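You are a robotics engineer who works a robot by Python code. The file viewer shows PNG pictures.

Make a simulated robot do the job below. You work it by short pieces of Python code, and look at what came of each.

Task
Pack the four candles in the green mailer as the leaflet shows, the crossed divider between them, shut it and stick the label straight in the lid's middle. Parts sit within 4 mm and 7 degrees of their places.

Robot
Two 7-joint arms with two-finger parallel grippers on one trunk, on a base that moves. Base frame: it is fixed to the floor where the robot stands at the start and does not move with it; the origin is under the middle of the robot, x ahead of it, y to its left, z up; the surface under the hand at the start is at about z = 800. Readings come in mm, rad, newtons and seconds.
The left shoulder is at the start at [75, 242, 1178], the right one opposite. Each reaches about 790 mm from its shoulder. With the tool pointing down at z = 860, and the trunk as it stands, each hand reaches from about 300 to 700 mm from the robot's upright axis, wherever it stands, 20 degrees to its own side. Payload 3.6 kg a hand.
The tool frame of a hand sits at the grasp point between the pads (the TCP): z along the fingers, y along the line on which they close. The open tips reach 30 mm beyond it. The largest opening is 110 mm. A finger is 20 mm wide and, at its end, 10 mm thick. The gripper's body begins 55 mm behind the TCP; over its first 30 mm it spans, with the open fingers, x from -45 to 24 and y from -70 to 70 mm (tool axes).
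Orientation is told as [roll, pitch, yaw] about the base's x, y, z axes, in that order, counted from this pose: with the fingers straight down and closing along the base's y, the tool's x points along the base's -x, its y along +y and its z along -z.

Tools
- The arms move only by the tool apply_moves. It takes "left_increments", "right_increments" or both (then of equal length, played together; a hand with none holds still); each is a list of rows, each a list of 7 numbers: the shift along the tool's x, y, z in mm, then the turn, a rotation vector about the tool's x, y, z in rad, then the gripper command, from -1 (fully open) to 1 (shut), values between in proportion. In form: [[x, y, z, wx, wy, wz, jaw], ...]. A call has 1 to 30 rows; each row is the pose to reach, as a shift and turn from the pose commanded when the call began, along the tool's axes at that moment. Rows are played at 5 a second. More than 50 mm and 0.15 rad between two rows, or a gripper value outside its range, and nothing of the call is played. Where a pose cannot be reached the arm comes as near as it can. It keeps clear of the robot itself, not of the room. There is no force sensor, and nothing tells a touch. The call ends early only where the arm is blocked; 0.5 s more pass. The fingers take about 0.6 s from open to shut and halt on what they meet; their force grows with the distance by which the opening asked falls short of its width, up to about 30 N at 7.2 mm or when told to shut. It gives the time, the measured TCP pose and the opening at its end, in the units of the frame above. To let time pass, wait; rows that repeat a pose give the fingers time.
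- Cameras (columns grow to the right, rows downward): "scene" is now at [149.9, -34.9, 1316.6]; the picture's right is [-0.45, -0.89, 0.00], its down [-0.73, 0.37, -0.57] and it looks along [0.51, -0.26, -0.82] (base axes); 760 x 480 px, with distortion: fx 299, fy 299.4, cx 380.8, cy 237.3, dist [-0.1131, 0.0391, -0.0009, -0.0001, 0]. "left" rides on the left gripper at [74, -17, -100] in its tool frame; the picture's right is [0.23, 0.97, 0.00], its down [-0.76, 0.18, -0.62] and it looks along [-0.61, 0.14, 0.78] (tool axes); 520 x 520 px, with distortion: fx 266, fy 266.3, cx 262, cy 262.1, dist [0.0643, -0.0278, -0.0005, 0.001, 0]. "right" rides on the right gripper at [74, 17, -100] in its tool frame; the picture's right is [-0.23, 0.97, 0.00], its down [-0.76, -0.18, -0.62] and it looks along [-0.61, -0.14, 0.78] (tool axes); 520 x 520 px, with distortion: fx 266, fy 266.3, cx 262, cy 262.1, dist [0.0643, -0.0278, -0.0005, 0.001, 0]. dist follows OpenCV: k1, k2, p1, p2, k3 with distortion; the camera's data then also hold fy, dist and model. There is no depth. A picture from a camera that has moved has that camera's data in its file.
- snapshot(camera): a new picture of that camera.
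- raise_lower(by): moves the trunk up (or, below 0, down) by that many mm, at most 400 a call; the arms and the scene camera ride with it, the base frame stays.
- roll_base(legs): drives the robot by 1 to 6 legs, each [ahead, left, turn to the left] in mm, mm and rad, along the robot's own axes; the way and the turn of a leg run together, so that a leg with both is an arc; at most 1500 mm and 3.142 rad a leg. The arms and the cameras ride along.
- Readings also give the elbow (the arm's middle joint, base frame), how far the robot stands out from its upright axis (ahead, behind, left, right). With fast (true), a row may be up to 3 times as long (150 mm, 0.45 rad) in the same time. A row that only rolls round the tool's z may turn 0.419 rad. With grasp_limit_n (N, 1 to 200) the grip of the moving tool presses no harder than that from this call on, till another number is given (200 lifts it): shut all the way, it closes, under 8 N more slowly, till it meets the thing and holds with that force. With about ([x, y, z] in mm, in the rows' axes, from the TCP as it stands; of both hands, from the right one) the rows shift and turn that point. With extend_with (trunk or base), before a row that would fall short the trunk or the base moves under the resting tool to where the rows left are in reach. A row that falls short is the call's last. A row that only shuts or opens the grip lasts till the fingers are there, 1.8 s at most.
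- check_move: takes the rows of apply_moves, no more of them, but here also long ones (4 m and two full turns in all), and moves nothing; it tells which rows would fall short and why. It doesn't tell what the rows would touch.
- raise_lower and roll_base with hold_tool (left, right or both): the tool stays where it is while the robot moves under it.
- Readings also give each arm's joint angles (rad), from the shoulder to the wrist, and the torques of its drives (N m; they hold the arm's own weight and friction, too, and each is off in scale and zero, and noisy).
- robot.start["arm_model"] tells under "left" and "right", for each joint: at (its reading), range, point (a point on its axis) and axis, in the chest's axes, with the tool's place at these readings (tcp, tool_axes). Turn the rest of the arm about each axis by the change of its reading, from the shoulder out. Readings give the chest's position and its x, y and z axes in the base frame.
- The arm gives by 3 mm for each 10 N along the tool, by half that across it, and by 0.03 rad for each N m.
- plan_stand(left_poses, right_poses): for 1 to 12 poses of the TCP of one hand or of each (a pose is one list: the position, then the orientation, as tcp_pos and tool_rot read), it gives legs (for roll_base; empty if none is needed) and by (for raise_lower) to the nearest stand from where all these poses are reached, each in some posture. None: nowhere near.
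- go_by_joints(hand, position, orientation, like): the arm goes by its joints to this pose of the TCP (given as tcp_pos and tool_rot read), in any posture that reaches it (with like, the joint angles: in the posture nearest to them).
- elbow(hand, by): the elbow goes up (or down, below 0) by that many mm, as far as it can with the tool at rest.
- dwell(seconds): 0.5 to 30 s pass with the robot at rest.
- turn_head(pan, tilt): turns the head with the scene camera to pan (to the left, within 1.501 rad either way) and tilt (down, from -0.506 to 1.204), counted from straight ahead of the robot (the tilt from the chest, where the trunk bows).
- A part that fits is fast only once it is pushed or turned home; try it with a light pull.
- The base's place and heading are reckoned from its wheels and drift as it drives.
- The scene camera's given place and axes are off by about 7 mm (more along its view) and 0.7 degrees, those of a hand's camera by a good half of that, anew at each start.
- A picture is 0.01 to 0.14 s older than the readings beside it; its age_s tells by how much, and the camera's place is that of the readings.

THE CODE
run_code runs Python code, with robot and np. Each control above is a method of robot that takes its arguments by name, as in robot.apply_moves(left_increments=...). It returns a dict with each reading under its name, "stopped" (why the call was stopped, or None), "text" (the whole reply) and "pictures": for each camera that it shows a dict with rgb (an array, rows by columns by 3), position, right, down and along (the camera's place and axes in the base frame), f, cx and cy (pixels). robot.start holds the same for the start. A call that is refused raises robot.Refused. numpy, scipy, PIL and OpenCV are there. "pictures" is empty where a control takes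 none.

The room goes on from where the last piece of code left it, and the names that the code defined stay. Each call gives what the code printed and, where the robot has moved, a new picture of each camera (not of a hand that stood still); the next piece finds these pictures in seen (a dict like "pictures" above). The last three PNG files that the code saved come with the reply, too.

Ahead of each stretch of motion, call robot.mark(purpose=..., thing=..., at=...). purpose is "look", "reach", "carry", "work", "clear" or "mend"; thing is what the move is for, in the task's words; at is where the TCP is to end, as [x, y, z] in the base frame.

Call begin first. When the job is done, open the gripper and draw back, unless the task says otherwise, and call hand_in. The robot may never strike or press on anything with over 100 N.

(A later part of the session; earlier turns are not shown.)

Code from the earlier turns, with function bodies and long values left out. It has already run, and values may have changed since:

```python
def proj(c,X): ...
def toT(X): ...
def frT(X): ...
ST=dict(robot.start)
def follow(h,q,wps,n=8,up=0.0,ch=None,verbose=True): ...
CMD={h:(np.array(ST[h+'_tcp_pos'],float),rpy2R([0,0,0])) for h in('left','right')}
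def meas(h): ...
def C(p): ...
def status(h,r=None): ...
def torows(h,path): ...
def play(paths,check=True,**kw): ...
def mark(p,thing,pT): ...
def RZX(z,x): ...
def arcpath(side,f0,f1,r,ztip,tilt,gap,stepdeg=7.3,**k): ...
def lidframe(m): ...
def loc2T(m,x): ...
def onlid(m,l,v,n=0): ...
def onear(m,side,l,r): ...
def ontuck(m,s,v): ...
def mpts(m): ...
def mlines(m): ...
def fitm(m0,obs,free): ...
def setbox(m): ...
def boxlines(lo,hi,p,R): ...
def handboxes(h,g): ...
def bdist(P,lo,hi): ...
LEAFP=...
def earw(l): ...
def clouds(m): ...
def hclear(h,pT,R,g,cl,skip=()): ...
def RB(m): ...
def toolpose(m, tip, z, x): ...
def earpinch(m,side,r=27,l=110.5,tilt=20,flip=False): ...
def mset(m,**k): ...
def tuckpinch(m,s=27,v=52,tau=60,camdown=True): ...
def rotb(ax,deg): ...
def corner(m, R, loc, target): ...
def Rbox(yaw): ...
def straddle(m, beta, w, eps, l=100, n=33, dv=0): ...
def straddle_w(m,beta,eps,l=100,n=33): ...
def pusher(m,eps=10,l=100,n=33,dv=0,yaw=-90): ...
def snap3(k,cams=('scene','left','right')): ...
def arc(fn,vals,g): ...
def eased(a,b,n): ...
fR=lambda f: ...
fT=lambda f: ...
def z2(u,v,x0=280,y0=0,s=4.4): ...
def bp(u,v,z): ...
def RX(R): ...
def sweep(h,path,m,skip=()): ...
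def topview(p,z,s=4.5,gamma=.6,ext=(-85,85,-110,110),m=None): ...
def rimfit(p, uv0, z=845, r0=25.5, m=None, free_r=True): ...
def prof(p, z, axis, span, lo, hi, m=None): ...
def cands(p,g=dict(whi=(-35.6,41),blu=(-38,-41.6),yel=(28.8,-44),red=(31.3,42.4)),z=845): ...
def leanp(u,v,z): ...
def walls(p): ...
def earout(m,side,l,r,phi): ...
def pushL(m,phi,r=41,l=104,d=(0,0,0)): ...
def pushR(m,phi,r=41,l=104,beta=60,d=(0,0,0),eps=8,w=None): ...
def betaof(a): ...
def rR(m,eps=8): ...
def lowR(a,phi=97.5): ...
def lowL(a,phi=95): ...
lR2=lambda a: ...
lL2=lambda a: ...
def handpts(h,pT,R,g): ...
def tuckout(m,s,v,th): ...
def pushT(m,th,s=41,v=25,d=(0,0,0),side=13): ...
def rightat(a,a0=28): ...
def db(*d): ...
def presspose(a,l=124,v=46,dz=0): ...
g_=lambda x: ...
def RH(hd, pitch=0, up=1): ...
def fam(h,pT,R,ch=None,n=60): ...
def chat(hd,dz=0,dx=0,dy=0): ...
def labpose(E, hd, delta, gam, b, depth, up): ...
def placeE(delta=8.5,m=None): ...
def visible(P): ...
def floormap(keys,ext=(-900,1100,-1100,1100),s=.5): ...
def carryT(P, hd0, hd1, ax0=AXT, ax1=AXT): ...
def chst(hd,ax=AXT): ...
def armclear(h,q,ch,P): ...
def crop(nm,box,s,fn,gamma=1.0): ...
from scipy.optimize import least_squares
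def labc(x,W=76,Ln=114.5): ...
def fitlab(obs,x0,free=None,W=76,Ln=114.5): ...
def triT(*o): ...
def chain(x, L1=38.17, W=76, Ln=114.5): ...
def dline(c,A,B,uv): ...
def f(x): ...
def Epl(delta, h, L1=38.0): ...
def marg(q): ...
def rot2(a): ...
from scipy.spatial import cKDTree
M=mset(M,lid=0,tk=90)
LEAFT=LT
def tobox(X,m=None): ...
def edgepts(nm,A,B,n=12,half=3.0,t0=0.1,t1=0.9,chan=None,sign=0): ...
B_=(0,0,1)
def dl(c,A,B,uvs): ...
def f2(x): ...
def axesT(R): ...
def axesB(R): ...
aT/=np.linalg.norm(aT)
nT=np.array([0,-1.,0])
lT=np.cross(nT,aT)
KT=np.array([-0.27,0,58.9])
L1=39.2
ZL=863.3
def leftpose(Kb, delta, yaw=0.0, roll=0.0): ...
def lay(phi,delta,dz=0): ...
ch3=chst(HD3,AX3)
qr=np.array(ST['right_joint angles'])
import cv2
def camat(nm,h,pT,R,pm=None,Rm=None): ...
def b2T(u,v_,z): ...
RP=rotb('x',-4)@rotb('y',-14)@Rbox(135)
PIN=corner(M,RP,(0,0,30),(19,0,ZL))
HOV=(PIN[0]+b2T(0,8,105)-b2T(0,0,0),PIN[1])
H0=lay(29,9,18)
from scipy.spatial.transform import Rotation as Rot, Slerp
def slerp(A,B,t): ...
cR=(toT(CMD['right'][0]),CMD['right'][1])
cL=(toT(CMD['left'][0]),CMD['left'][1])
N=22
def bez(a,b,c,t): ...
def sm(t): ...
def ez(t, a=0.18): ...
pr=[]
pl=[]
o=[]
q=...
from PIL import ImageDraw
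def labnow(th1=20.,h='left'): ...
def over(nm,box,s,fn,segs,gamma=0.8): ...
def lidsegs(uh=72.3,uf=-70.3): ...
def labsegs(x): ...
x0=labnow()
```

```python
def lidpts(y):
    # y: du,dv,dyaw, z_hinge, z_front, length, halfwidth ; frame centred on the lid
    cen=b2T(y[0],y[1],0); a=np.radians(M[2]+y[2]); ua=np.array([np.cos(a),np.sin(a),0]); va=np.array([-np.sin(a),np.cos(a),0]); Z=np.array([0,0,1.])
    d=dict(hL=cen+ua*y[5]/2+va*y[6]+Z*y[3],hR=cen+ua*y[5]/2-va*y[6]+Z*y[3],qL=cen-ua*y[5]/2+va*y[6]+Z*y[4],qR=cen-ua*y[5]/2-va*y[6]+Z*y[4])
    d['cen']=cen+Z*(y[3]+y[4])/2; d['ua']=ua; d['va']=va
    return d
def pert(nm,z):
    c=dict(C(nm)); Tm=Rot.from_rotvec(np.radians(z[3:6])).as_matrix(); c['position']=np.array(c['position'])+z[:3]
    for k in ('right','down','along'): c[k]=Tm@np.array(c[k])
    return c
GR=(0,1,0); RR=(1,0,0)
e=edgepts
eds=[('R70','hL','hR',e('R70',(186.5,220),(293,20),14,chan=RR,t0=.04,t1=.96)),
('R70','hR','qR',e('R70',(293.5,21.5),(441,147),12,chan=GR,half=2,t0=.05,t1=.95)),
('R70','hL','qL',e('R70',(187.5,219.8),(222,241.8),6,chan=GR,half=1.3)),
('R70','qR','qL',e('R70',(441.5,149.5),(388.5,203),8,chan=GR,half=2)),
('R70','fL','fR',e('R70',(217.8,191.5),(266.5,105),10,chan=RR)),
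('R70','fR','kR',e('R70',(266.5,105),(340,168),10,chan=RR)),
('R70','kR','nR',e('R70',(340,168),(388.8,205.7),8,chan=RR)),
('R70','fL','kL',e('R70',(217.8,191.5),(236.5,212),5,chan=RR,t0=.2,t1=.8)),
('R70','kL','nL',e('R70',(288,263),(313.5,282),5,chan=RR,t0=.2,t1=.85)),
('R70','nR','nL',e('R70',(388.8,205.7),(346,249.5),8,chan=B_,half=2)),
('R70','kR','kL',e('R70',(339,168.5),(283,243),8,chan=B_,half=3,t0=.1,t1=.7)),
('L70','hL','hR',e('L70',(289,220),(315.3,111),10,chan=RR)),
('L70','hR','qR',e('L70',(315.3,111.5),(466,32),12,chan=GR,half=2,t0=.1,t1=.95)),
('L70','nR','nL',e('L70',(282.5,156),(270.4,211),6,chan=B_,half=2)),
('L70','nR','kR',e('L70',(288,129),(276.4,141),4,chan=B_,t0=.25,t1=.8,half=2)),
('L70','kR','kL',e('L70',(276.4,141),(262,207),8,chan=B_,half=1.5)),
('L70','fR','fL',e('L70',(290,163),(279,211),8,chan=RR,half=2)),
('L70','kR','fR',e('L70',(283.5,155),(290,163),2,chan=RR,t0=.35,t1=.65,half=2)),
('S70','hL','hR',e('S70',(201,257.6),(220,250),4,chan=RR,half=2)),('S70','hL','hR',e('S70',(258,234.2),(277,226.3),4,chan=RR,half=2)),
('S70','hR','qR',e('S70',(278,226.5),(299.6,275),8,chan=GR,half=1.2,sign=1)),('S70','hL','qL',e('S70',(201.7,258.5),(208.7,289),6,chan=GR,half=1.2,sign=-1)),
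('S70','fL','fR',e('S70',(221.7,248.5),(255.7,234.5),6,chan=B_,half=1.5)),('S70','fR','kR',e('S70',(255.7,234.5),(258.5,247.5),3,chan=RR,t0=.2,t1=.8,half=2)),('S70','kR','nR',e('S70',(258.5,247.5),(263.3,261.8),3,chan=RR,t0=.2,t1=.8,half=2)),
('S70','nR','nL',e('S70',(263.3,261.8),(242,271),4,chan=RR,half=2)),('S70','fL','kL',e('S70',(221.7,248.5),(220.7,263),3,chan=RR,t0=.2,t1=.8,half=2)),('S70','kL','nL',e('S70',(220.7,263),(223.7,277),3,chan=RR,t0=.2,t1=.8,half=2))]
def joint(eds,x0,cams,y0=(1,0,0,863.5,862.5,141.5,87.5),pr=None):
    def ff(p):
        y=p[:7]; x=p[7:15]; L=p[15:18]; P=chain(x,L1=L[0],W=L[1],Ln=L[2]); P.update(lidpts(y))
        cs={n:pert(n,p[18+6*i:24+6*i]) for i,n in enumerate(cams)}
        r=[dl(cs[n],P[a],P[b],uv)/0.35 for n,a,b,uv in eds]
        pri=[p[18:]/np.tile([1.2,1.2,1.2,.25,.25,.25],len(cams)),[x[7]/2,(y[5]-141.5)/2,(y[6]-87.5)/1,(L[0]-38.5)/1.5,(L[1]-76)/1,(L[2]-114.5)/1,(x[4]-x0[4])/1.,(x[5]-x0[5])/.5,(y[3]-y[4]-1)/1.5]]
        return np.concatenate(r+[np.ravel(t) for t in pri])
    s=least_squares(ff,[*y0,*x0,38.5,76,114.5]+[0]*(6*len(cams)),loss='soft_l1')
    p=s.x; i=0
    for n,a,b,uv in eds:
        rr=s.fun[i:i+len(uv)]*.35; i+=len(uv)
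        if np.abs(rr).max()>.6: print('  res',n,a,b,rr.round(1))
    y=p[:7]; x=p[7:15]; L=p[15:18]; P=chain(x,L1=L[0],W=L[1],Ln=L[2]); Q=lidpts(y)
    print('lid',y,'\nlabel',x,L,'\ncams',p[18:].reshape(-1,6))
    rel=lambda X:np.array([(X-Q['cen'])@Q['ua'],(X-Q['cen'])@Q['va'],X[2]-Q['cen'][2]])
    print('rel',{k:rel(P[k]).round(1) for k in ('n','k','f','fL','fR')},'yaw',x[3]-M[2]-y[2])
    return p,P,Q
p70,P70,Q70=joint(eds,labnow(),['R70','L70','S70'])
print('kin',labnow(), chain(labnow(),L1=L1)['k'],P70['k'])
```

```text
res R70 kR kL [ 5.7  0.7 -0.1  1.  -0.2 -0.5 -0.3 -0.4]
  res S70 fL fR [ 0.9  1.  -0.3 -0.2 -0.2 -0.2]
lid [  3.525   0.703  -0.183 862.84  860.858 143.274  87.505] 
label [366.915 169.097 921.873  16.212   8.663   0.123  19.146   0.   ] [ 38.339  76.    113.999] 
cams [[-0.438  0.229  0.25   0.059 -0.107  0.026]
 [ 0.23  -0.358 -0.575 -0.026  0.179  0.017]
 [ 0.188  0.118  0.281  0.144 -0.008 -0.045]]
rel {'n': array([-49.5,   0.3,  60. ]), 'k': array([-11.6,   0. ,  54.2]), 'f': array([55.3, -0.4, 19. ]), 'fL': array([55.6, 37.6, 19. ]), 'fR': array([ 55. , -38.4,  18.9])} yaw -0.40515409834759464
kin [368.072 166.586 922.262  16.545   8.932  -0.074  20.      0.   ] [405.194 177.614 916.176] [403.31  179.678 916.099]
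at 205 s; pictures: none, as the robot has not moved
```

```python
errL=toT(meas('left')[0]-CMD['left'][0]); print(errL)
Kkin=chain(labnow(),L1=L1)['k']; Krel=np.array([-11.6,0.0,54.2])
ua,va=Q70['ua'],Q70['va']; Zz=np.array([0,0,1.])
def lay2(phi,delta,dz=0,uf=56.6,dv=0.1,yaw=0.15,err=None):
    p=np.radians(phi); rel=np.array([uf-75.7*np.cos(p),dv,0.8+0.3+75.7*np.sin(p)+dz])-Krel
    K=Kkin+ua*rel[0]+va*rel[1]+Zz*rel[2]-(errL if err is None else err)
    return leftpose(tobox(K),delta,yaw=yaw)
pl=[]
for dz in (15.5,11,6,2): pl.append(lay2(27.8,8.9,dz))
for t in np.linspace(0,1,11)[1:]:
    t=0.45*t+0.55*sm(t) if t<0.5 else 0.2*t+0.8*sm(t)
    pl.append(lay2(27.8*(1-t)-0.3*t,8.9+21.1*t))
for p,R in pl: print(p, handpts('left',p,R,0)[:,2].min().round(1))
print(toT(CMD['left'][0]))
pl=[(frT(p),R,0) for p,R in pl]
mark('carry','label',toT(pl[-1][0]))
r=play({'left':pl})
status('left');status('right')
snap3(71)
```

```text
[ 1.868 -1.032 -2.124]
[346.647 186.51  924.33 ] 877.2
[346.647 186.51  919.83 ] 872.7
[346.647 186.51  914.83 ] 867.7
[346.647 186.51  910.83 ] 863.7
[345.862 186.277 908.012] 862.0
[344.88  185.986 906.777] 862.3
[343.908 185.698 905.169] 862.8
[343.129 185.47  903.251] 863.2
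[342.671 185.338 901.111] 863.6
[342.6   185.323 898.644] 864.0
[342.941 185.43  896.246] 864.4
[343.54  185.615 894.139] 864.7
[344.163 185.806 892.552] 865.0
[344.552 185.924 891.709] 865.1
[345.543 186.469 926.624]
left t 208.0 tcp [343.999 186.216 891.   ] err [-0.552  0.292 -0.709] [-4.911  2.608 -0.124] gap 0.4 
   q [ 0.6   0.72 -1.33  1.99  2.51  0.96 -0.29] elb [   5.102  441.659 1040.2  ] [538, 451, 258, 218, 228] chest [-32.1, 6.2, 1259.2] STOP: None
left t 208.0 tcp [343.999 186.216 891.   ] err [-0.552  0.292 -0.709] [-4.911  2.608 -0.124] gap 0.4 
   q [ 0.6   0.72 -1.33  1.99  2.51  0.96 -0.29] elb [   5.102  441.659 1040.2  ] [538, 451, 258, 218, 228] chest [-32.1, 6.2, 1259.2] STOP: None
right t 208.0 tcp [419.476 193.221 995.3  ] err [-0.166 -1.075 -2.038] [ 0.64   0.548 -1.136] gap 0.0 
   q [ 1.35 -0.15 -1.36  1.09  1.57 -1.97 -0.57] elb [ 312.105  -90.04  1169.9  ] [156, 130, 130, 186, 95] chest [-32.1, 6.2, 1259.2] STOP: None
at 208 s; pictures: scene, left
```

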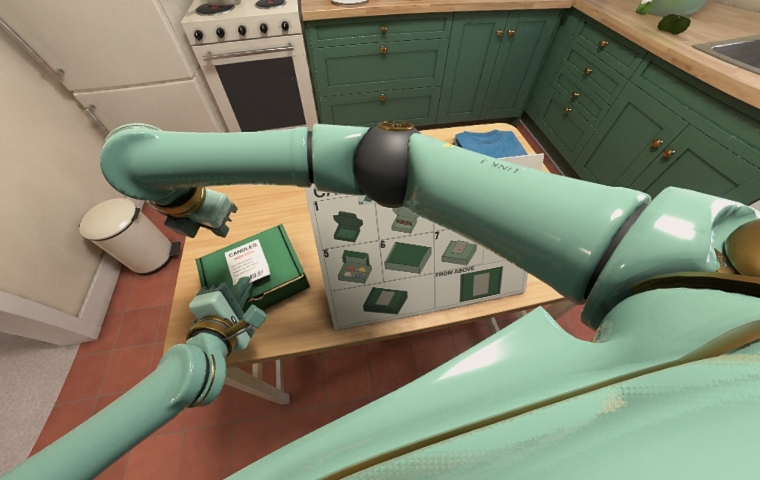

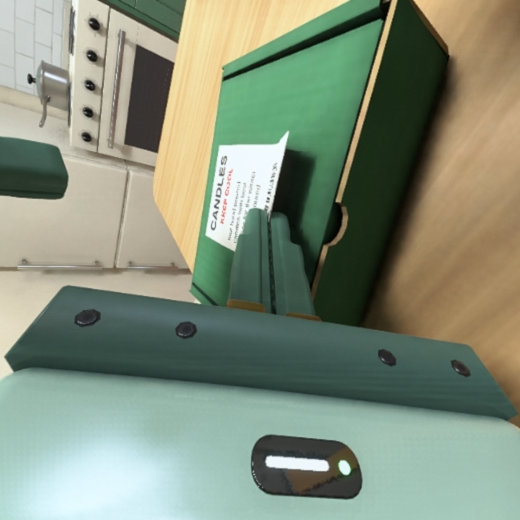

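```python
x0=labnow(-29.5); print(x0,chain(x0,L1=L1)['k'])
Ls=[(Q70[a],Q70[b],'yellow') for a,b in (('hL','hR'),('hR','qR'),('qR','qL'),('qL','hL'))]
over('R71',(170,0,470,315),4,'/tmp/a.png',Ls+labsegs(x0))
over('L71',(180,0,420,320),4,'/tmp/b.png',Ls+labsegs(x0))
over('S71',(188,215,320,335),8,'/tmp/c.png',Ls+labsegs(x0))
```

```text
[363.064 166.954 883.74   16.812  30.225  -0.261 -29.5     0.   ] [395.488 176.75  864.007]
at 208 s; pictures: a.png, b.png, c.png
```

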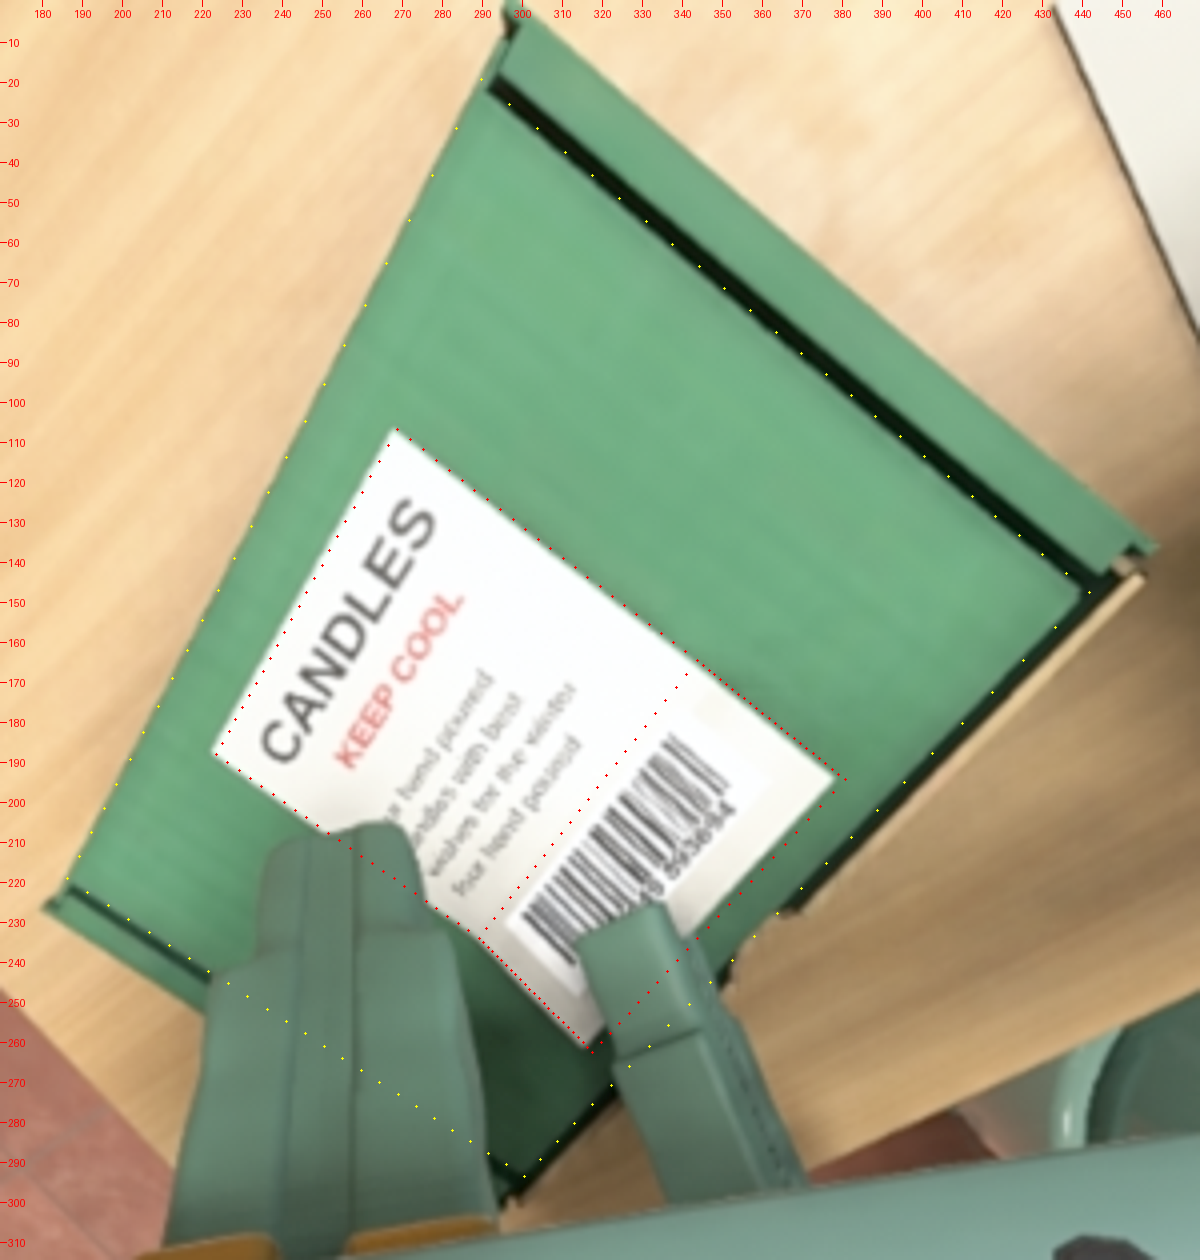

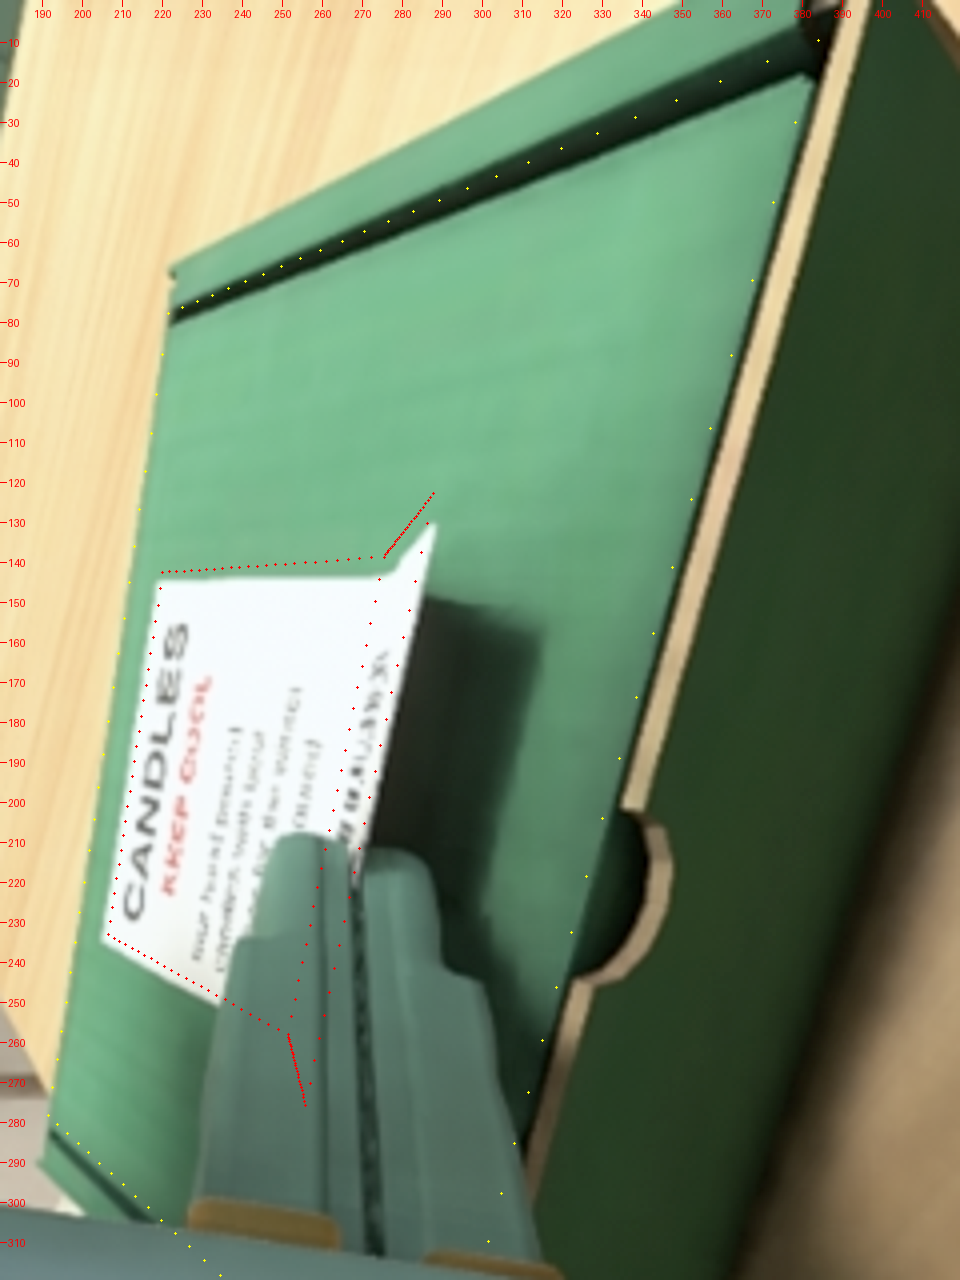

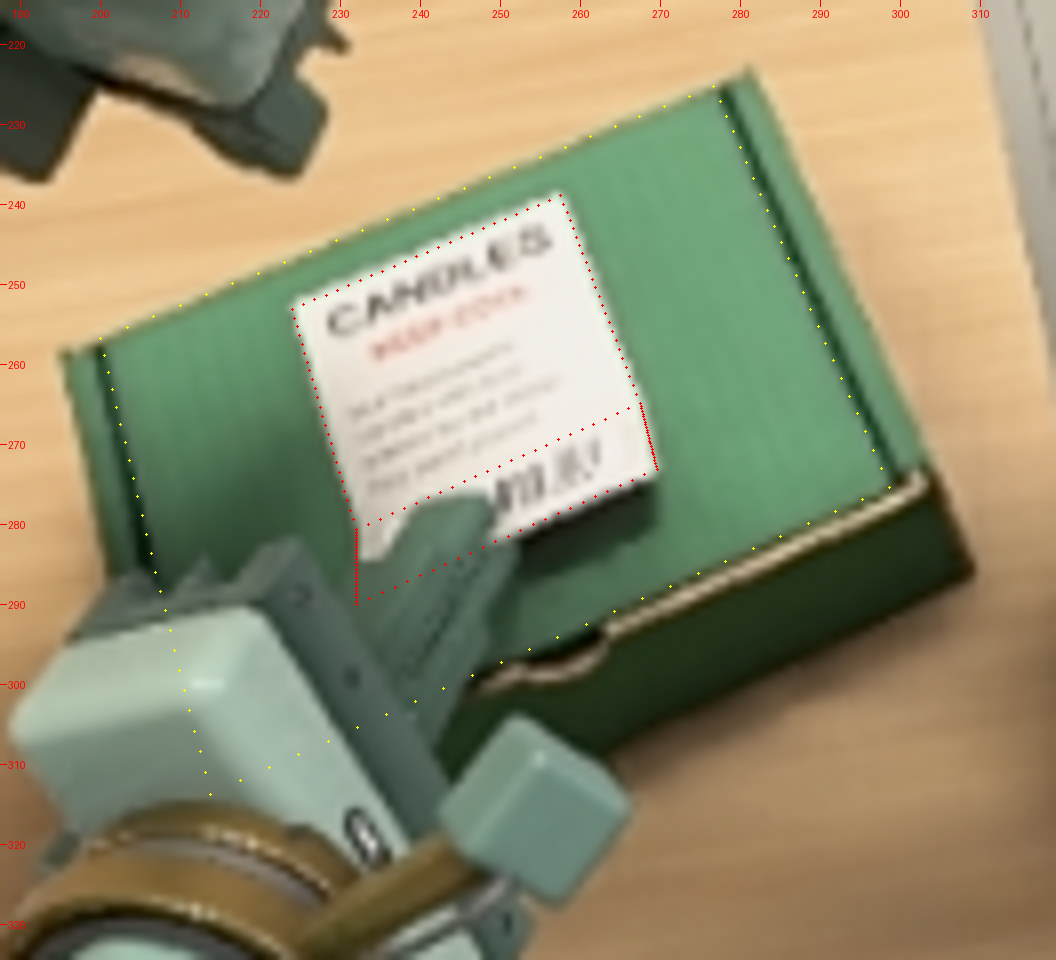

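```python
def shift(n1,n2,cx,cy,w=12):
    a=C(n1)['rgb'].astype(np.float32).mean(2); b=C(n2)['rgb'].astype(np.float32).mean(2)
    p0=np.array([[[cx,cy]]],np.float32)
    a8=np.clip(a,0,255).astype('uint8'); b8=np.clip((b-b[cy-w:cy+w,cx-w:cx+w].mean())*a[cy-w:cy+w,cx-w:cx+w].std()/b[cy-w:cy+w,cx-w:cx+w].std()+a[cy-w:cy+w,cx-w:cx+w].mean(),0,255).astype('uint8')
    p1,st,er=cv2.calcOpticalFlowPyrLK(a8,b8,p0,None,winSize=(2*w+1,2*w+1),maxLevel=1)
    return (p1-p0).ravel().round(2)
for nm,xy in dict(leaf=(338,322),leaf2=(350,265),oBR=(281,226),oFR=(303,277),oBL=(200,259),bin=(130,203)).items(): print('S',nm,shift('S70','S71',*xy,w=9))
for nm,xy in dict(leaf=(440,20),oBR=(297,14),oFR=(450,143),oBL=(187,224),bin=(45,150)).items(): print('R',nm,shift('R70','R71',*xy))
eds=[('R71','hL','hR',e('R71',(185.8,220.5),(291.3,21),14,chan=RR,t0=.04,t1=.96)),
('R71','hR','qR',e('R71',(291.5,22.3),(439.5,148),12,chan=GR,half=2,t0=.05,t1=.95)),
('R71','hL','qL',e('R71',(186.8,220),(222,242),6,chan=GR,half=1.3)),
('R71','qR','qL',e('R71',(439.8,149.5),(366,226.5),10,chan=GR,half=2)),
('R71','fL','fR',e('R71',(222,187.3),(267.8,106.3),10,chan=RR)),
('R71','fR','kR',e('R71',(267.8,106.3),(341,165),10,chan=RR)),
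('R71','kR','nR',e('R71',(341,165),(379,193.5),8,chan=RR)),
('R71','fL','kL',e('R71',(222,187.3),(250,207),6,chan=RR,t0=.15,t1=.8)),
('R71','fL','kL',e('R71',(277,226),(289,234),2,chan=RR,t0=.3,t1=.7)),
('R71','kL','nL',e('R71',(289,234),(315.5,261.5),5,chan=RR,t0=.15,t1=.85)),
('R71','nR','nL',e('R71',(379,193.5),(343,233),8,chan=RR,half=2)),
('L71','hL','hR',e('L71',(192,280),(221.5,81),12,chan=RR,t0=.05,t1=.95)),
('L71','hR','qR',e('L71',(222,80.7),(380,17.7),12,chan=GR,half=2,t0=.05,t1=.95)),
('L71','hL','qL',e('L71',(192.5,281),(218,304),4,chan=GR,half=1.3,t0=.15,t1=.8)),
('L71','qR','qL',e('L71',(383,21),(311,284),14,chan=GR,half=1.5,t0=.05,t1=.95,sign=1)),
('L71','nR','nL',e('L71',(288.5,131),(271,211),8,chan=RR,half=2)),
('L71','nR','kR',e('L71',(287.5,130),(278.5,142),3,chan=RR,t0=.3,t1=.7,half=2)),
('L71','fR','fL',e('L71',(218.7,144.7),(204.7,234.7),8,chan=RR,half=2)),
('L71','kR','fR',e('L71',(277,143.3),(218.7,144.7),8,chan=RR,half=2)),
('L71','fL','kL',e('L71',(204.7,234.7),(234,250.5),5,chan=RR,half=2)),
('S71','hL','hR',e('S71',(201,257.6),(277,226.3),10,chan=RR,half=2)),
('S71','hR','qR',e('S71',(277.2,226.5),(298.8,275),8,chan=GR,half=1.2,sign=1)),('S71','hL','qL',e('S71',(201,258.5),(207,284),6,chan=GR,half=1.2,sign=-1)),
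('S71','fL','fR',e('S71',(223.7,252),(257.7,238.3),6,chan=RR,half=1.5)),('S71','fR','kR',e('S71',(257.7,238.3),(267.5,265),5,chan=RR,half=2)),
('S71','nR','nL',e('S71',(269.5,273.3),(251,281.5),4,chan=RR,half=2)),('S71','fL','kL',e('S71',(223.7,252),(232,280),5,chan=RR,half=2))]
p71,P71,Q71=joint(eds,labnow(-29.5),['R71','L71','S71'],y0=p70[:7])
```

```text
S leaf [-0.05  0.09]
S leaf2 [-0.05  0.01]
S oBR [-0.47 -0.01]
S oFR [-0.48 -0.11]
S oBL [-0.47  0.01]
S bin [-0.02  0.02]
R leaf [-0.06  0.61]
R oBR [-1.69  1.28]
R oFR [-1.75  0.58]
R oBL [-0.56  0.51]
R bin [0.61 0.54]
lid [  3.916   1.87   -0.071 862.4   859.343 143.747  87.484] 
label [363.95  169.01  881.607  16.474  29.751  -0.135 -30.832  -0.   ] [ 39.159  76.155 113.955] 
cams [[-0.204  0.249 -0.32   0.1   -0.096  0.041]
 [ 0.04  -0.366  0.055 -0.039  0.067 -0.119]
 [ 0.162  0.107  0.261  0.095  0.004  0.059]]
rel {'n': array([-52.8,  -0. ,  20.7]), 'k': array([-18.8,  -0.2,   1.3]), 'f': array([56. , -0.4,  2.7]), 'fL': array([56.1, 37.7,  2.6]), 'fR': array([ 55.9, -38.5,   2.8])} yaw -0.25557698020188696
at 208 s; pictures: none, as the robot has not moved
```

```python
Q=Q71
def l2b(u,v_,z): return tobox(Q['cen']*[1,1,0]+Q['ua']*u+Q['va']*v_+[0,0,z])
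PIN=corner(M,RP,(0,0,30),l2b(20,0,863.0))
hp=handpts('right',PIN[0],PIN[1],0); print('lowest',hp[hp[:,2].argmin()], cKDTree(handpts('left',toT(meas('left')[0]),meas('left')[1],0)).query(hp)[0].min())
c0=toT(CMD['right'][0]); top=PIN[0]+[0,0,8]
pr=[(frT(c0+(top-c0)*t),PIN[1],0) for t in (0.1,0.33,0.6,0.83,0.95,1)]+[(frT(PIN[0]+[0,0,dz]),PIN[1],0) for dz in (5,2.5,0,0)]
tq0=np.array(ST['right_joint torques'])
mark('work','label',PIN[0])
r=play({'right':pr})
status('right');status('left')
print(np.array(ST['right_joint torques'])-tq0)
snap3(72)
```

```text
lowest [419.92  184.457 859.405] 32.0436443606831
right t 210.2 tcp [427.063 188.718 894.6  ] err [ 0.936 -1.108  2.562] [ 1.02  -0.796  1.084] gap 0.0 
   q [ 1.19 -0.2  -1.43  0.88  1.32 -1.67 -0.79] elb [ 285.388  -83.874 1125.6  ] [150, 99, 89, 165, 58] chest [-32.3, 6.2, 1259.3] STOP: None
right t 210.2 tcp [427.063 188.718 894.6  ] err [ 0.936 -1.108  2.562] [ 1.02  -0.796  1.084] gap 0.0 
   q [ 1.19 -0.2  -1.43  0.88  1.32 -1.67 -0.79] elb [ 285.388  -83.874 1125.6  ] [150, 99, 89, 165, 58] chest [-32.3, 6.2, 1259.3] STOP: None
left t 210.2 tcp [344.7   185.872 890.6  ] err [ 0.149 -0.053 -1.109] [-2.487  8.305  2.637] gap 0.4 
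   q [ 0.6   0.72 -1.33  1.99  2.51  0.97 -0.29] elb [   7.65   443.559 1038.6  ] [537, 450, 258, 218, 228] chest [-32.3, 6.2, 1259.3] STOP: None
[-1.95  0.44 -2.56 -0.2   0.19  0.13  0.  ]
at 210 s; pictures: scene, right
```

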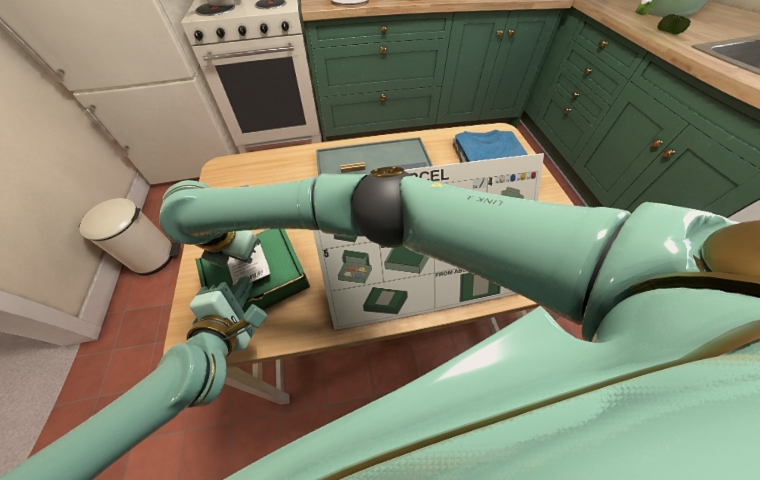

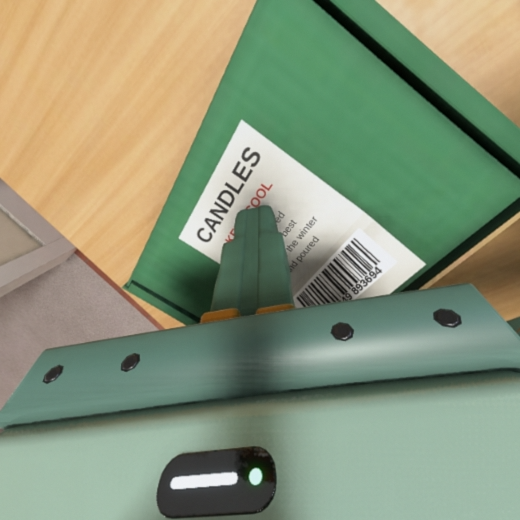

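```python
RQ=rotb('y',-14)@Rbox(179.9)
def prs(u,dz,g=34): 
    zl=863.0+(u-20)*0.017
    return corner(M,RQ,(0,0,30),l2b(u,0,zl+dz))
qr=np.array(ST['right_joint angles']); ql=np.array(ST['left_joint angles'])
pL,RL=toT(CMD['left'][0]),CMD['left'][1]
nL_=toT(RL@nT); aL_=toT(RL@aT)
Lopen=(pL+nL_*4.0,RL)
TLo=cKDTree(handpts('left',Lopen[0],RL,8))
for u,dz in ((45,16),(45,-1),(-4,-1),(-40,-1)):
    Pq=prs(u,dz); hp=handpts('right',Pq[0],Pq[1],34)
    q=follow('right',qr,[Pq],ch=ch3)
    print(u,dz,'leaf',armclear('right',q,ch3,LEAFP),LEAFT.query(hp)[0].min().round(),'left',TLo.query(hp)[0].min().round(),'low',hp[:,2].min().round(1))
print(axesB(prs(0,0)[1]))
```

```text
[450.656 195.078 908.534] [ 1.24 -0.24 -1.42  0.75  1.37 -1.55 -1.7 ] elb [ 289.056  -77.769 1143.77 ] [156, 99, 84, 159, 32] min 83 err 0.0
45 16 leaf [151, 93, 78, 158] 100.0 left 53.0 low 877.0
  [450.656 195.078 891.534] [ 1.22 -0.26 -1.44  0.68  1.34 -1.49 -1.74] elb [ 282.325  -71.972 1138.644] [159, 97, 81, 158, 31] min 81 err 0.0
45 -1 leaf [155, 92, 75, 157] 100.0 left 38.0 low 860.0
  [403.73  180.973 890.701] [ 1.18 -0.12 -1.49  1.06  1.35 -1.63 -1.47] elb [ 297.742 -111.308 1120.937] [136, 93, 85, 149, 77] min 84 err 0.0
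-4 -1 leaf [132, 88, 78, 147] 89.0 left 8.0 low 859.2
  [369.254 170.61  890.089] [ 1.16 -0.06 -1.53  1.25  1.36 -1.7  -1.31] elb [ 301.609 -128.62  1112.643] [128, 97, 96, 146, 111] min 85 err 0.0
-40 -1 leaf [125, 92, 90, 143] 81.0 left 1.0 low 858.5
[[ 0.97  -0.002  0.242]
 [-0.002 -1.    -0.   ]
 [ 0.242 -0.    -0.97 ]]
at 210 s; pictures: none, as the robot has not moved
```

```python
A=prs(49,15)
pR,RR_=toT(CMD['right'][0]),CMD['right'][1]
pl=[(frT(pL+nL_*d_),RL,g_) for d_,g_ in ((1,4),(3,8),(4,8))]
pr=[(frT(pR),RR_,0)]*3
pr.append((frT(pR+[0,0,6]),RR_,0))
n=7
for i in range(1,n+1):
    t=i/n; pp=pR+(A[0]-pR)*t; pp[2]=pR[2]+min(6+7*i,A[0][2]-pR[2])
    pr.append((frT(pp),slerp(RR_,A[1],t),34*min(1,t*1.4)))
pl+= [pl[-1]]*(len(pr)-len(pl))
print([ (TLo.query(handpts('right',toT(p),R,g))[0].min().round(), handpts('right',toT(p),R,g)[:,2].min().round()) for p,R,g in pr])
mark('work','label',A[0])
r=play({'left':pl,'right':pr})
status('right');status('left')
snap3(73)
crop('L71',(195,110,325,260),6,'/tmp/a.png',1.0)
crop('L73',(195,110,325,260),6,'/tmp/b.png',1.0)
```

```text
[(np.float64(23.0), np.float64(859.0)), (np.float64(23.0), np.float64(859.0)), (np.float64(23.0), np.float64(859.0)), (np.float64(28.0), np.float64(865.0)), (np.float64(35.0), np.float64(872.0)), (np.float64(40.0), np.float64(875.0)), (np.float64(43.0), np.float64(875.0)), (np.float64(47.0), np.float64(875.0)), (np.float64(49.0), np.float64(875.0)), (np.float64(52.0), np.float64(876.0)), (np.float64(54.0), np.float64(876.0))]
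left t 213.4 tcp [346.243 186.34  894.3  ] err [-0.222 -0.168 -0.873] [-4.137 -0.398  2.499] gap 8.4 
   q [ 0.61  0.72 -1.33  2.    2.51  0.97 -0.29] elb [   7.113  441.569 1042.7  ] [537, 450, 258, 218, 226] chest [-32.1, 6.2, 1259.2] STOP: None
right t 213.4 tcp [455.194 196.097 906.3  ] err [ 0.707 -0.132 -1.302] [0.78  2.684 1.247] gap 34.3 
   q [ 1.24 -0.22 -1.4   0.76  1.36 -1.55 -1.71] elb [ 290.003  -76.784 1139.   ] [153, 96, 82, 160, 28] chest [-32.1, 6.2, 1259.2] STOP: None
right t 213.4 tcp [455.194 196.097 906.3  ] err [ 0.707 -0.132 -1.302] [0.78  2.684 1.247] gap 34.3 
   q [ 1.24 -0.22 -1.4   0.76  1.36 -1.55 -1.71] elb [ 290.003  -76.784 1139.   ] [153, 96, 82, 160, 28] chest [-32.1, 6.2, 1259.2] STOP: None
left t 213.4 tcp [346.243 186.34  894.3  ] err [-0.222 -0.168 -0.873] [-4.137 -0.398  2.499] gap 8.4 
   q [ 0.61  0.72 -1.33  2.    2.51  0.97 -0.29] elb [   7.113  441.569 1042.7  ] [537, 450, 258, 218, 226] chest [-32.1, 6.2, 1259.2] STOP: None
at 213 s; pictures: scene, right, left, a.png, b.png
```

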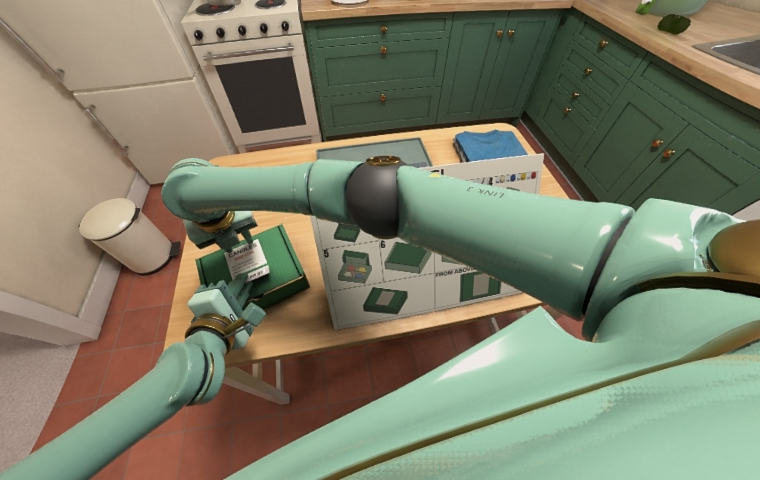

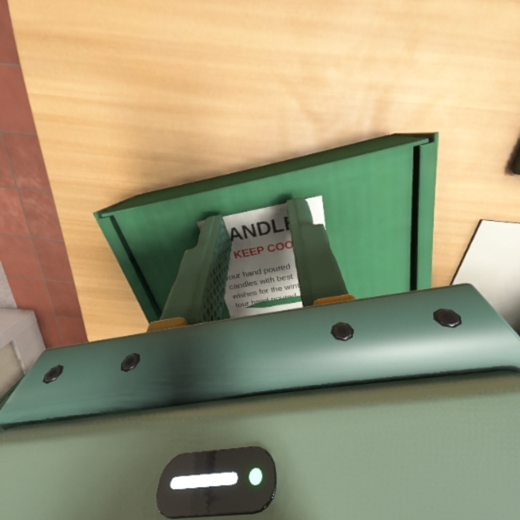

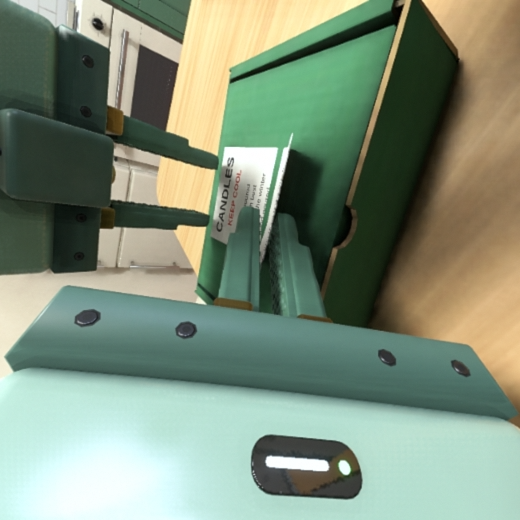

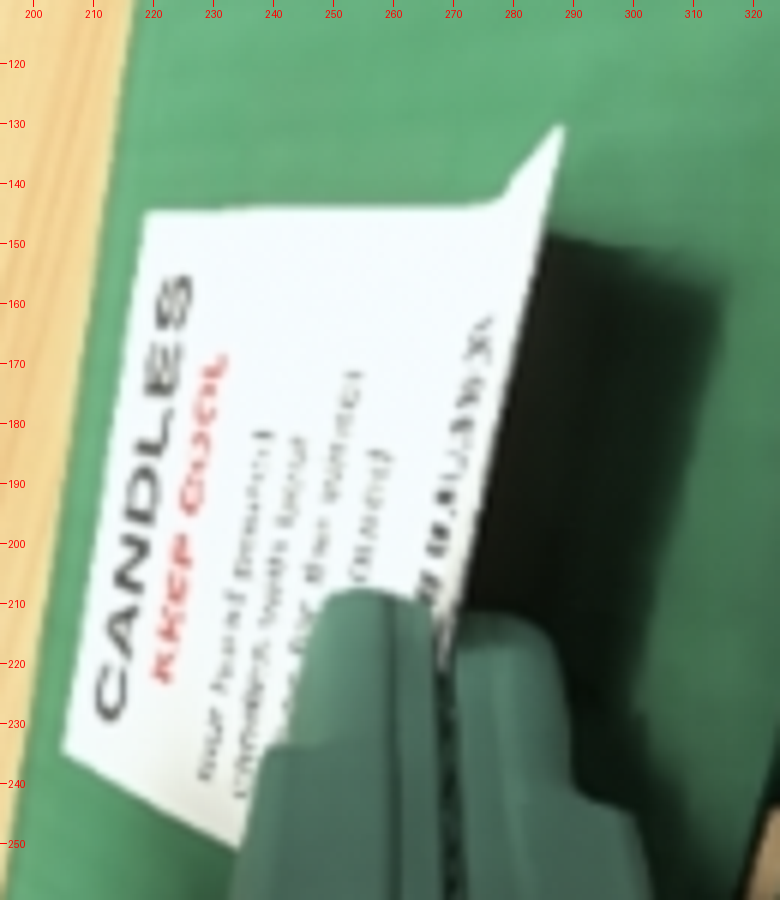

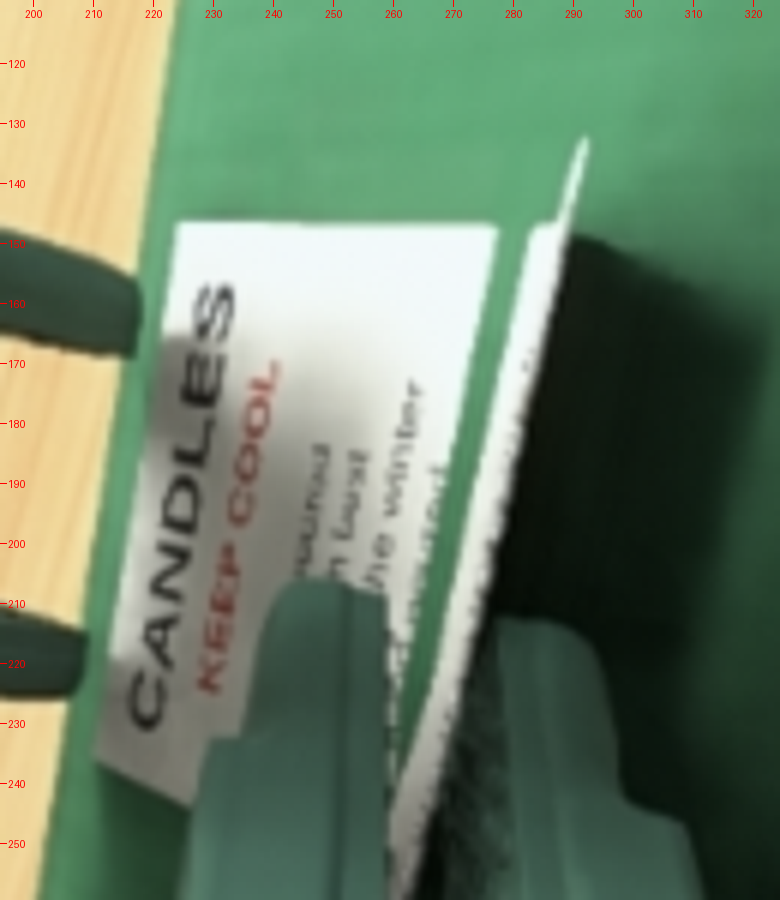

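```python
pL,RL=toT(CMD['left'][0]),CMD['left'][1]
LP=np.array([268,250,968.])
pl=[pL]*3+[pL-aL_*d_ for d_ in (4,12,24,38)]
b0=pl[-1]; pl+=[bez(b0,b0-aL_*45,LP,t) for t in (0.2,0.4,0.6,0.78,0.92,1)]
seq=[(49,8),(49,2.5),(49,-0.5),(49,-1.5),(49,-1.5),(49,-1.5),(49,-1.5),(49,5),(42,11),(28,13),(15,11),(9,6),(9,1.5),(9,-1.5),(9,-1.5),(9,-1.5)]
pr=[prs(u,dz) for u,dz in seq]
pl+=[pl[-1]]*(len(pr)-len(pl))
print([cKDTree(handpts('left',a_,RL,8)).query(handpts('right',p,R,34))[0].min().round() for a_,(p,R) in zip(pl,pr)])
follow('left',np.array(ST['left_joint angles']),[(b0,RL),(LP,RL)],ch=ch3)
pl=[(frT(p),RL,8) for p in pl]; prr=[(frT(p),R,34) for p,R in pr]
mark('work','label',pr[-1][0])
r=play({'left':pl,'right':prr})
status('right');status('left')
snap3(74)
crop('L74',(215,40,420,290),4,'/tmp/a.png',1.0)
```

```text
[np.float64(48.0), np.float64(43.0), np.float64(41.0), np.float64(41.0), np.float64(43.0), np.float64(46.0), np.float64(53.0), np.float64(64.0), np.float64(65.0), np.float64(58.0), np.float64(52.0), np.float64(57.0), np.float64(58.0), np.float64(58.0), np.float64(58.0), np.float64(58.0)]
  [314.985 176.913 914.173] [ 0.57  0.78 -1.34  2.14  2.46  1.07 -0.34] elb [  -7.259  446.882 1048.184] [544, 463, 277, 232, 253] min 254 err 0.0
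  [268. 250. 968.] [ 0.56  1.15 -1.29  2.4   2.53  0.97 -0.23] elb [ -63.925  507.343 1125.394] [563, 567, 376, 332, 300] min 289 err 0.0
left t 216.8 tcp [268.283 250.804 967.1  ] err [ 0.283  0.804 -0.9  ] [-4.137 -0.398  2.499] gap 8.4 
   q [ 0.56  1.12 -1.28  2.4   2.53  0.99 -0.26] elb [ -63.082  509.49  1119.   ] [568, 566, 377, 332, 301] chest [-32.7, 5.2, 1261.0] STOP: None
right t 216.8 tcp [415.795 185.014 893.4  ] err [-0.385  0.299  2.978] [ 0.999 -1.428 -1.993] gap 34.3 
   q [ 1.19 -0.12 -1.46  1.02  1.34 -1.61 -1.52] elb [ 293.657 -106.135 1125.9  ] [138, 92, 82, 151, 64] chest [-32.7, 5.2, 1261.0] STOP: None
right t 216.8 tcp [415.795 185.014 893.4  ] err [-0.385  0.299  2.978] [ 0.999 -1.428 -1.993] gap 34.3 
   q [ 1.19 -0.12 -1.46  1.02  1.34 -1.61 -1.52] elb [ 293.657 -106.135 1125.9  ] [138, 92, 82, 151, 64] chest [-32.7, 5.2, 1261.0] STOP: None
left t 216.8 tcp [268.283 250.804 967.1  ] err [ 0.283  0.804 -0.9  ] [-4.137 -0.398  2.499] gap 8.4 
   q [ 0.56  1.12 -1.28  2.4   2.53  0.99 -0.26] elb [ -63.082  509.49  1119.   ] [568, 566, 377, 332, 301] chest [-32.7, 5.2, 1261.0] STOP: None
at 217 s; pictures: scene, right, left, a.png
```

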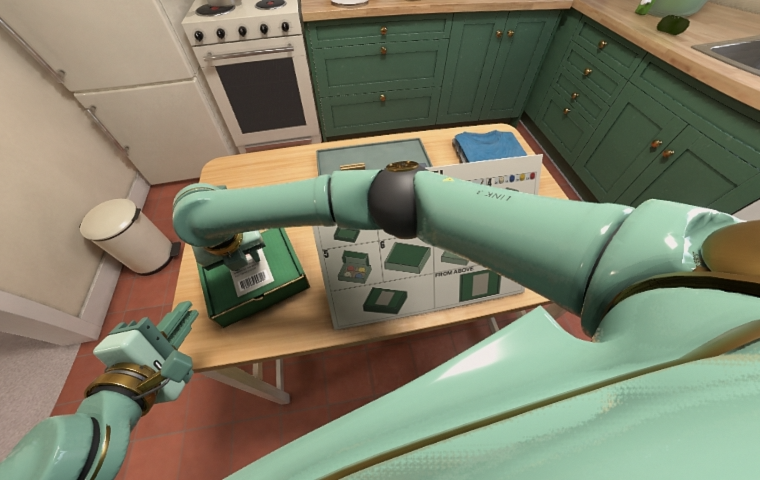

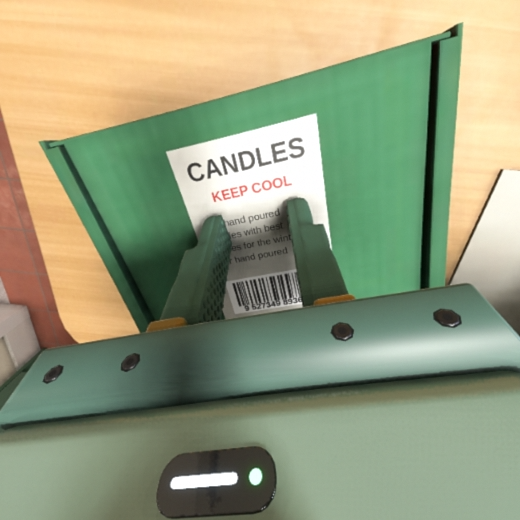

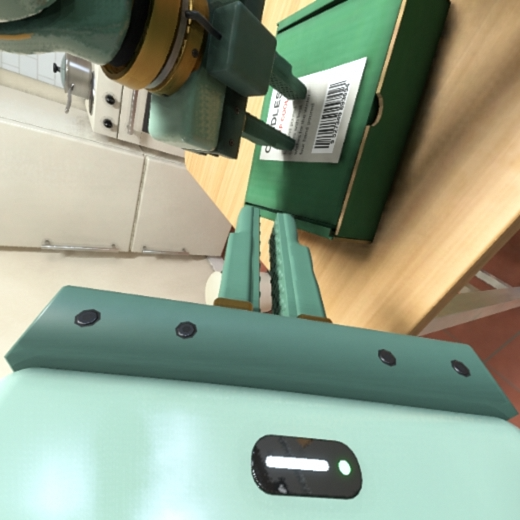

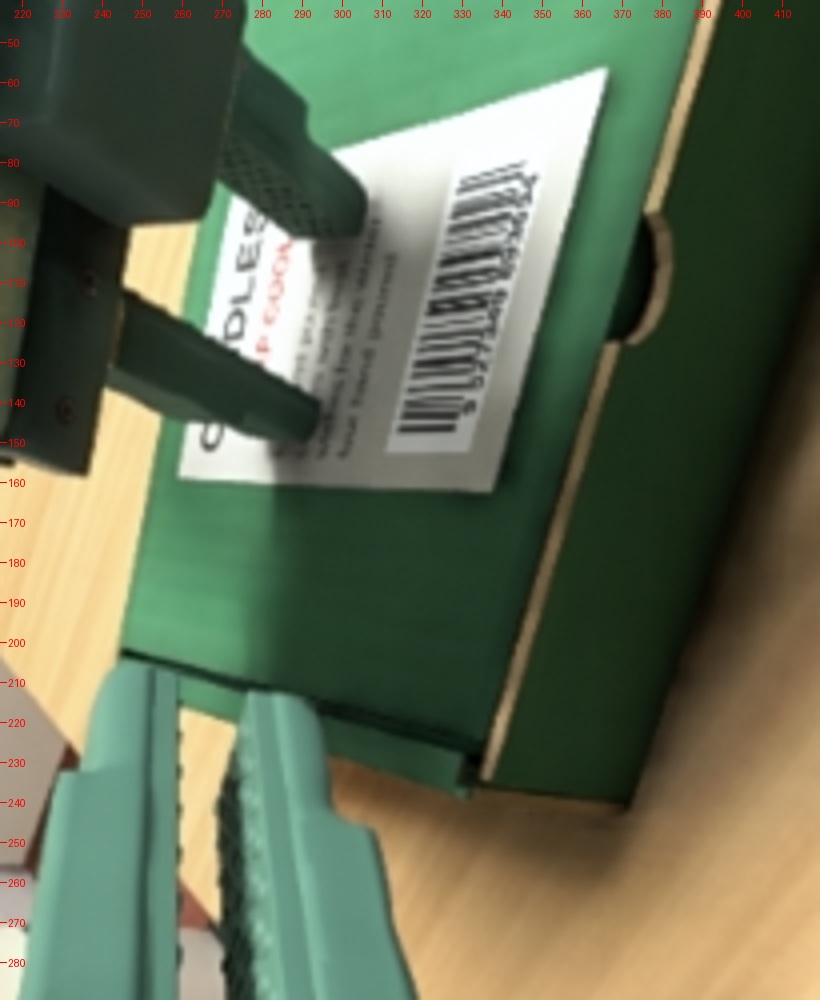

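```python
seq=[(9,5),(1,11),(-14,13),(-28,11),(-35,6),(-35,1.5),(-35,-1.5),(-35,-2),(-35,-2),(-35,-2)]
pr=[prs(u,dz) for u,dz in seq]
mark('work','label',pr[-1][0])
r=play({'right':[(frT(p),R,34) for p,R in pr]})
status('right')
snap3(75)
crop('L74',(290,45,385,175),8,'/tmp/a.png',0.8)
crop('L75',(290,45,385,175),8,'/tmp/b.png',0.8)
```

```text
right t 218.8 tcp [374.763 172.438 892.   ] err [0.721 0.388 2.826] [ 0.999 -1.428 -1.993] gap 34.6 
   q [ 1.16 -0.04 -1.5   1.26  1.35 -1.71 -1.32] elb [ 301.662 -128.295 1110.7  ] [129, 97, 94, 147, 106] chest [-32.6, 5.2, 1260.9] STOP: None
right t 218.8 tcp [374.763 172.438 892.   ] err [0.721 0.388 2.826] [ 0.999 -1.428 -1.993] gap 34.6 
   q [ 1.16 -0.04 -1.5   1.26  1.35 -1.71 -1.32] elb [ 301.662 -128.295 1110.7  ] [129, 97, 94, 147, 106] chest [-32.6, 5.2, 1260.9] STOP: None
at 219 s; pictures: scene, right, a.png, b.png
```

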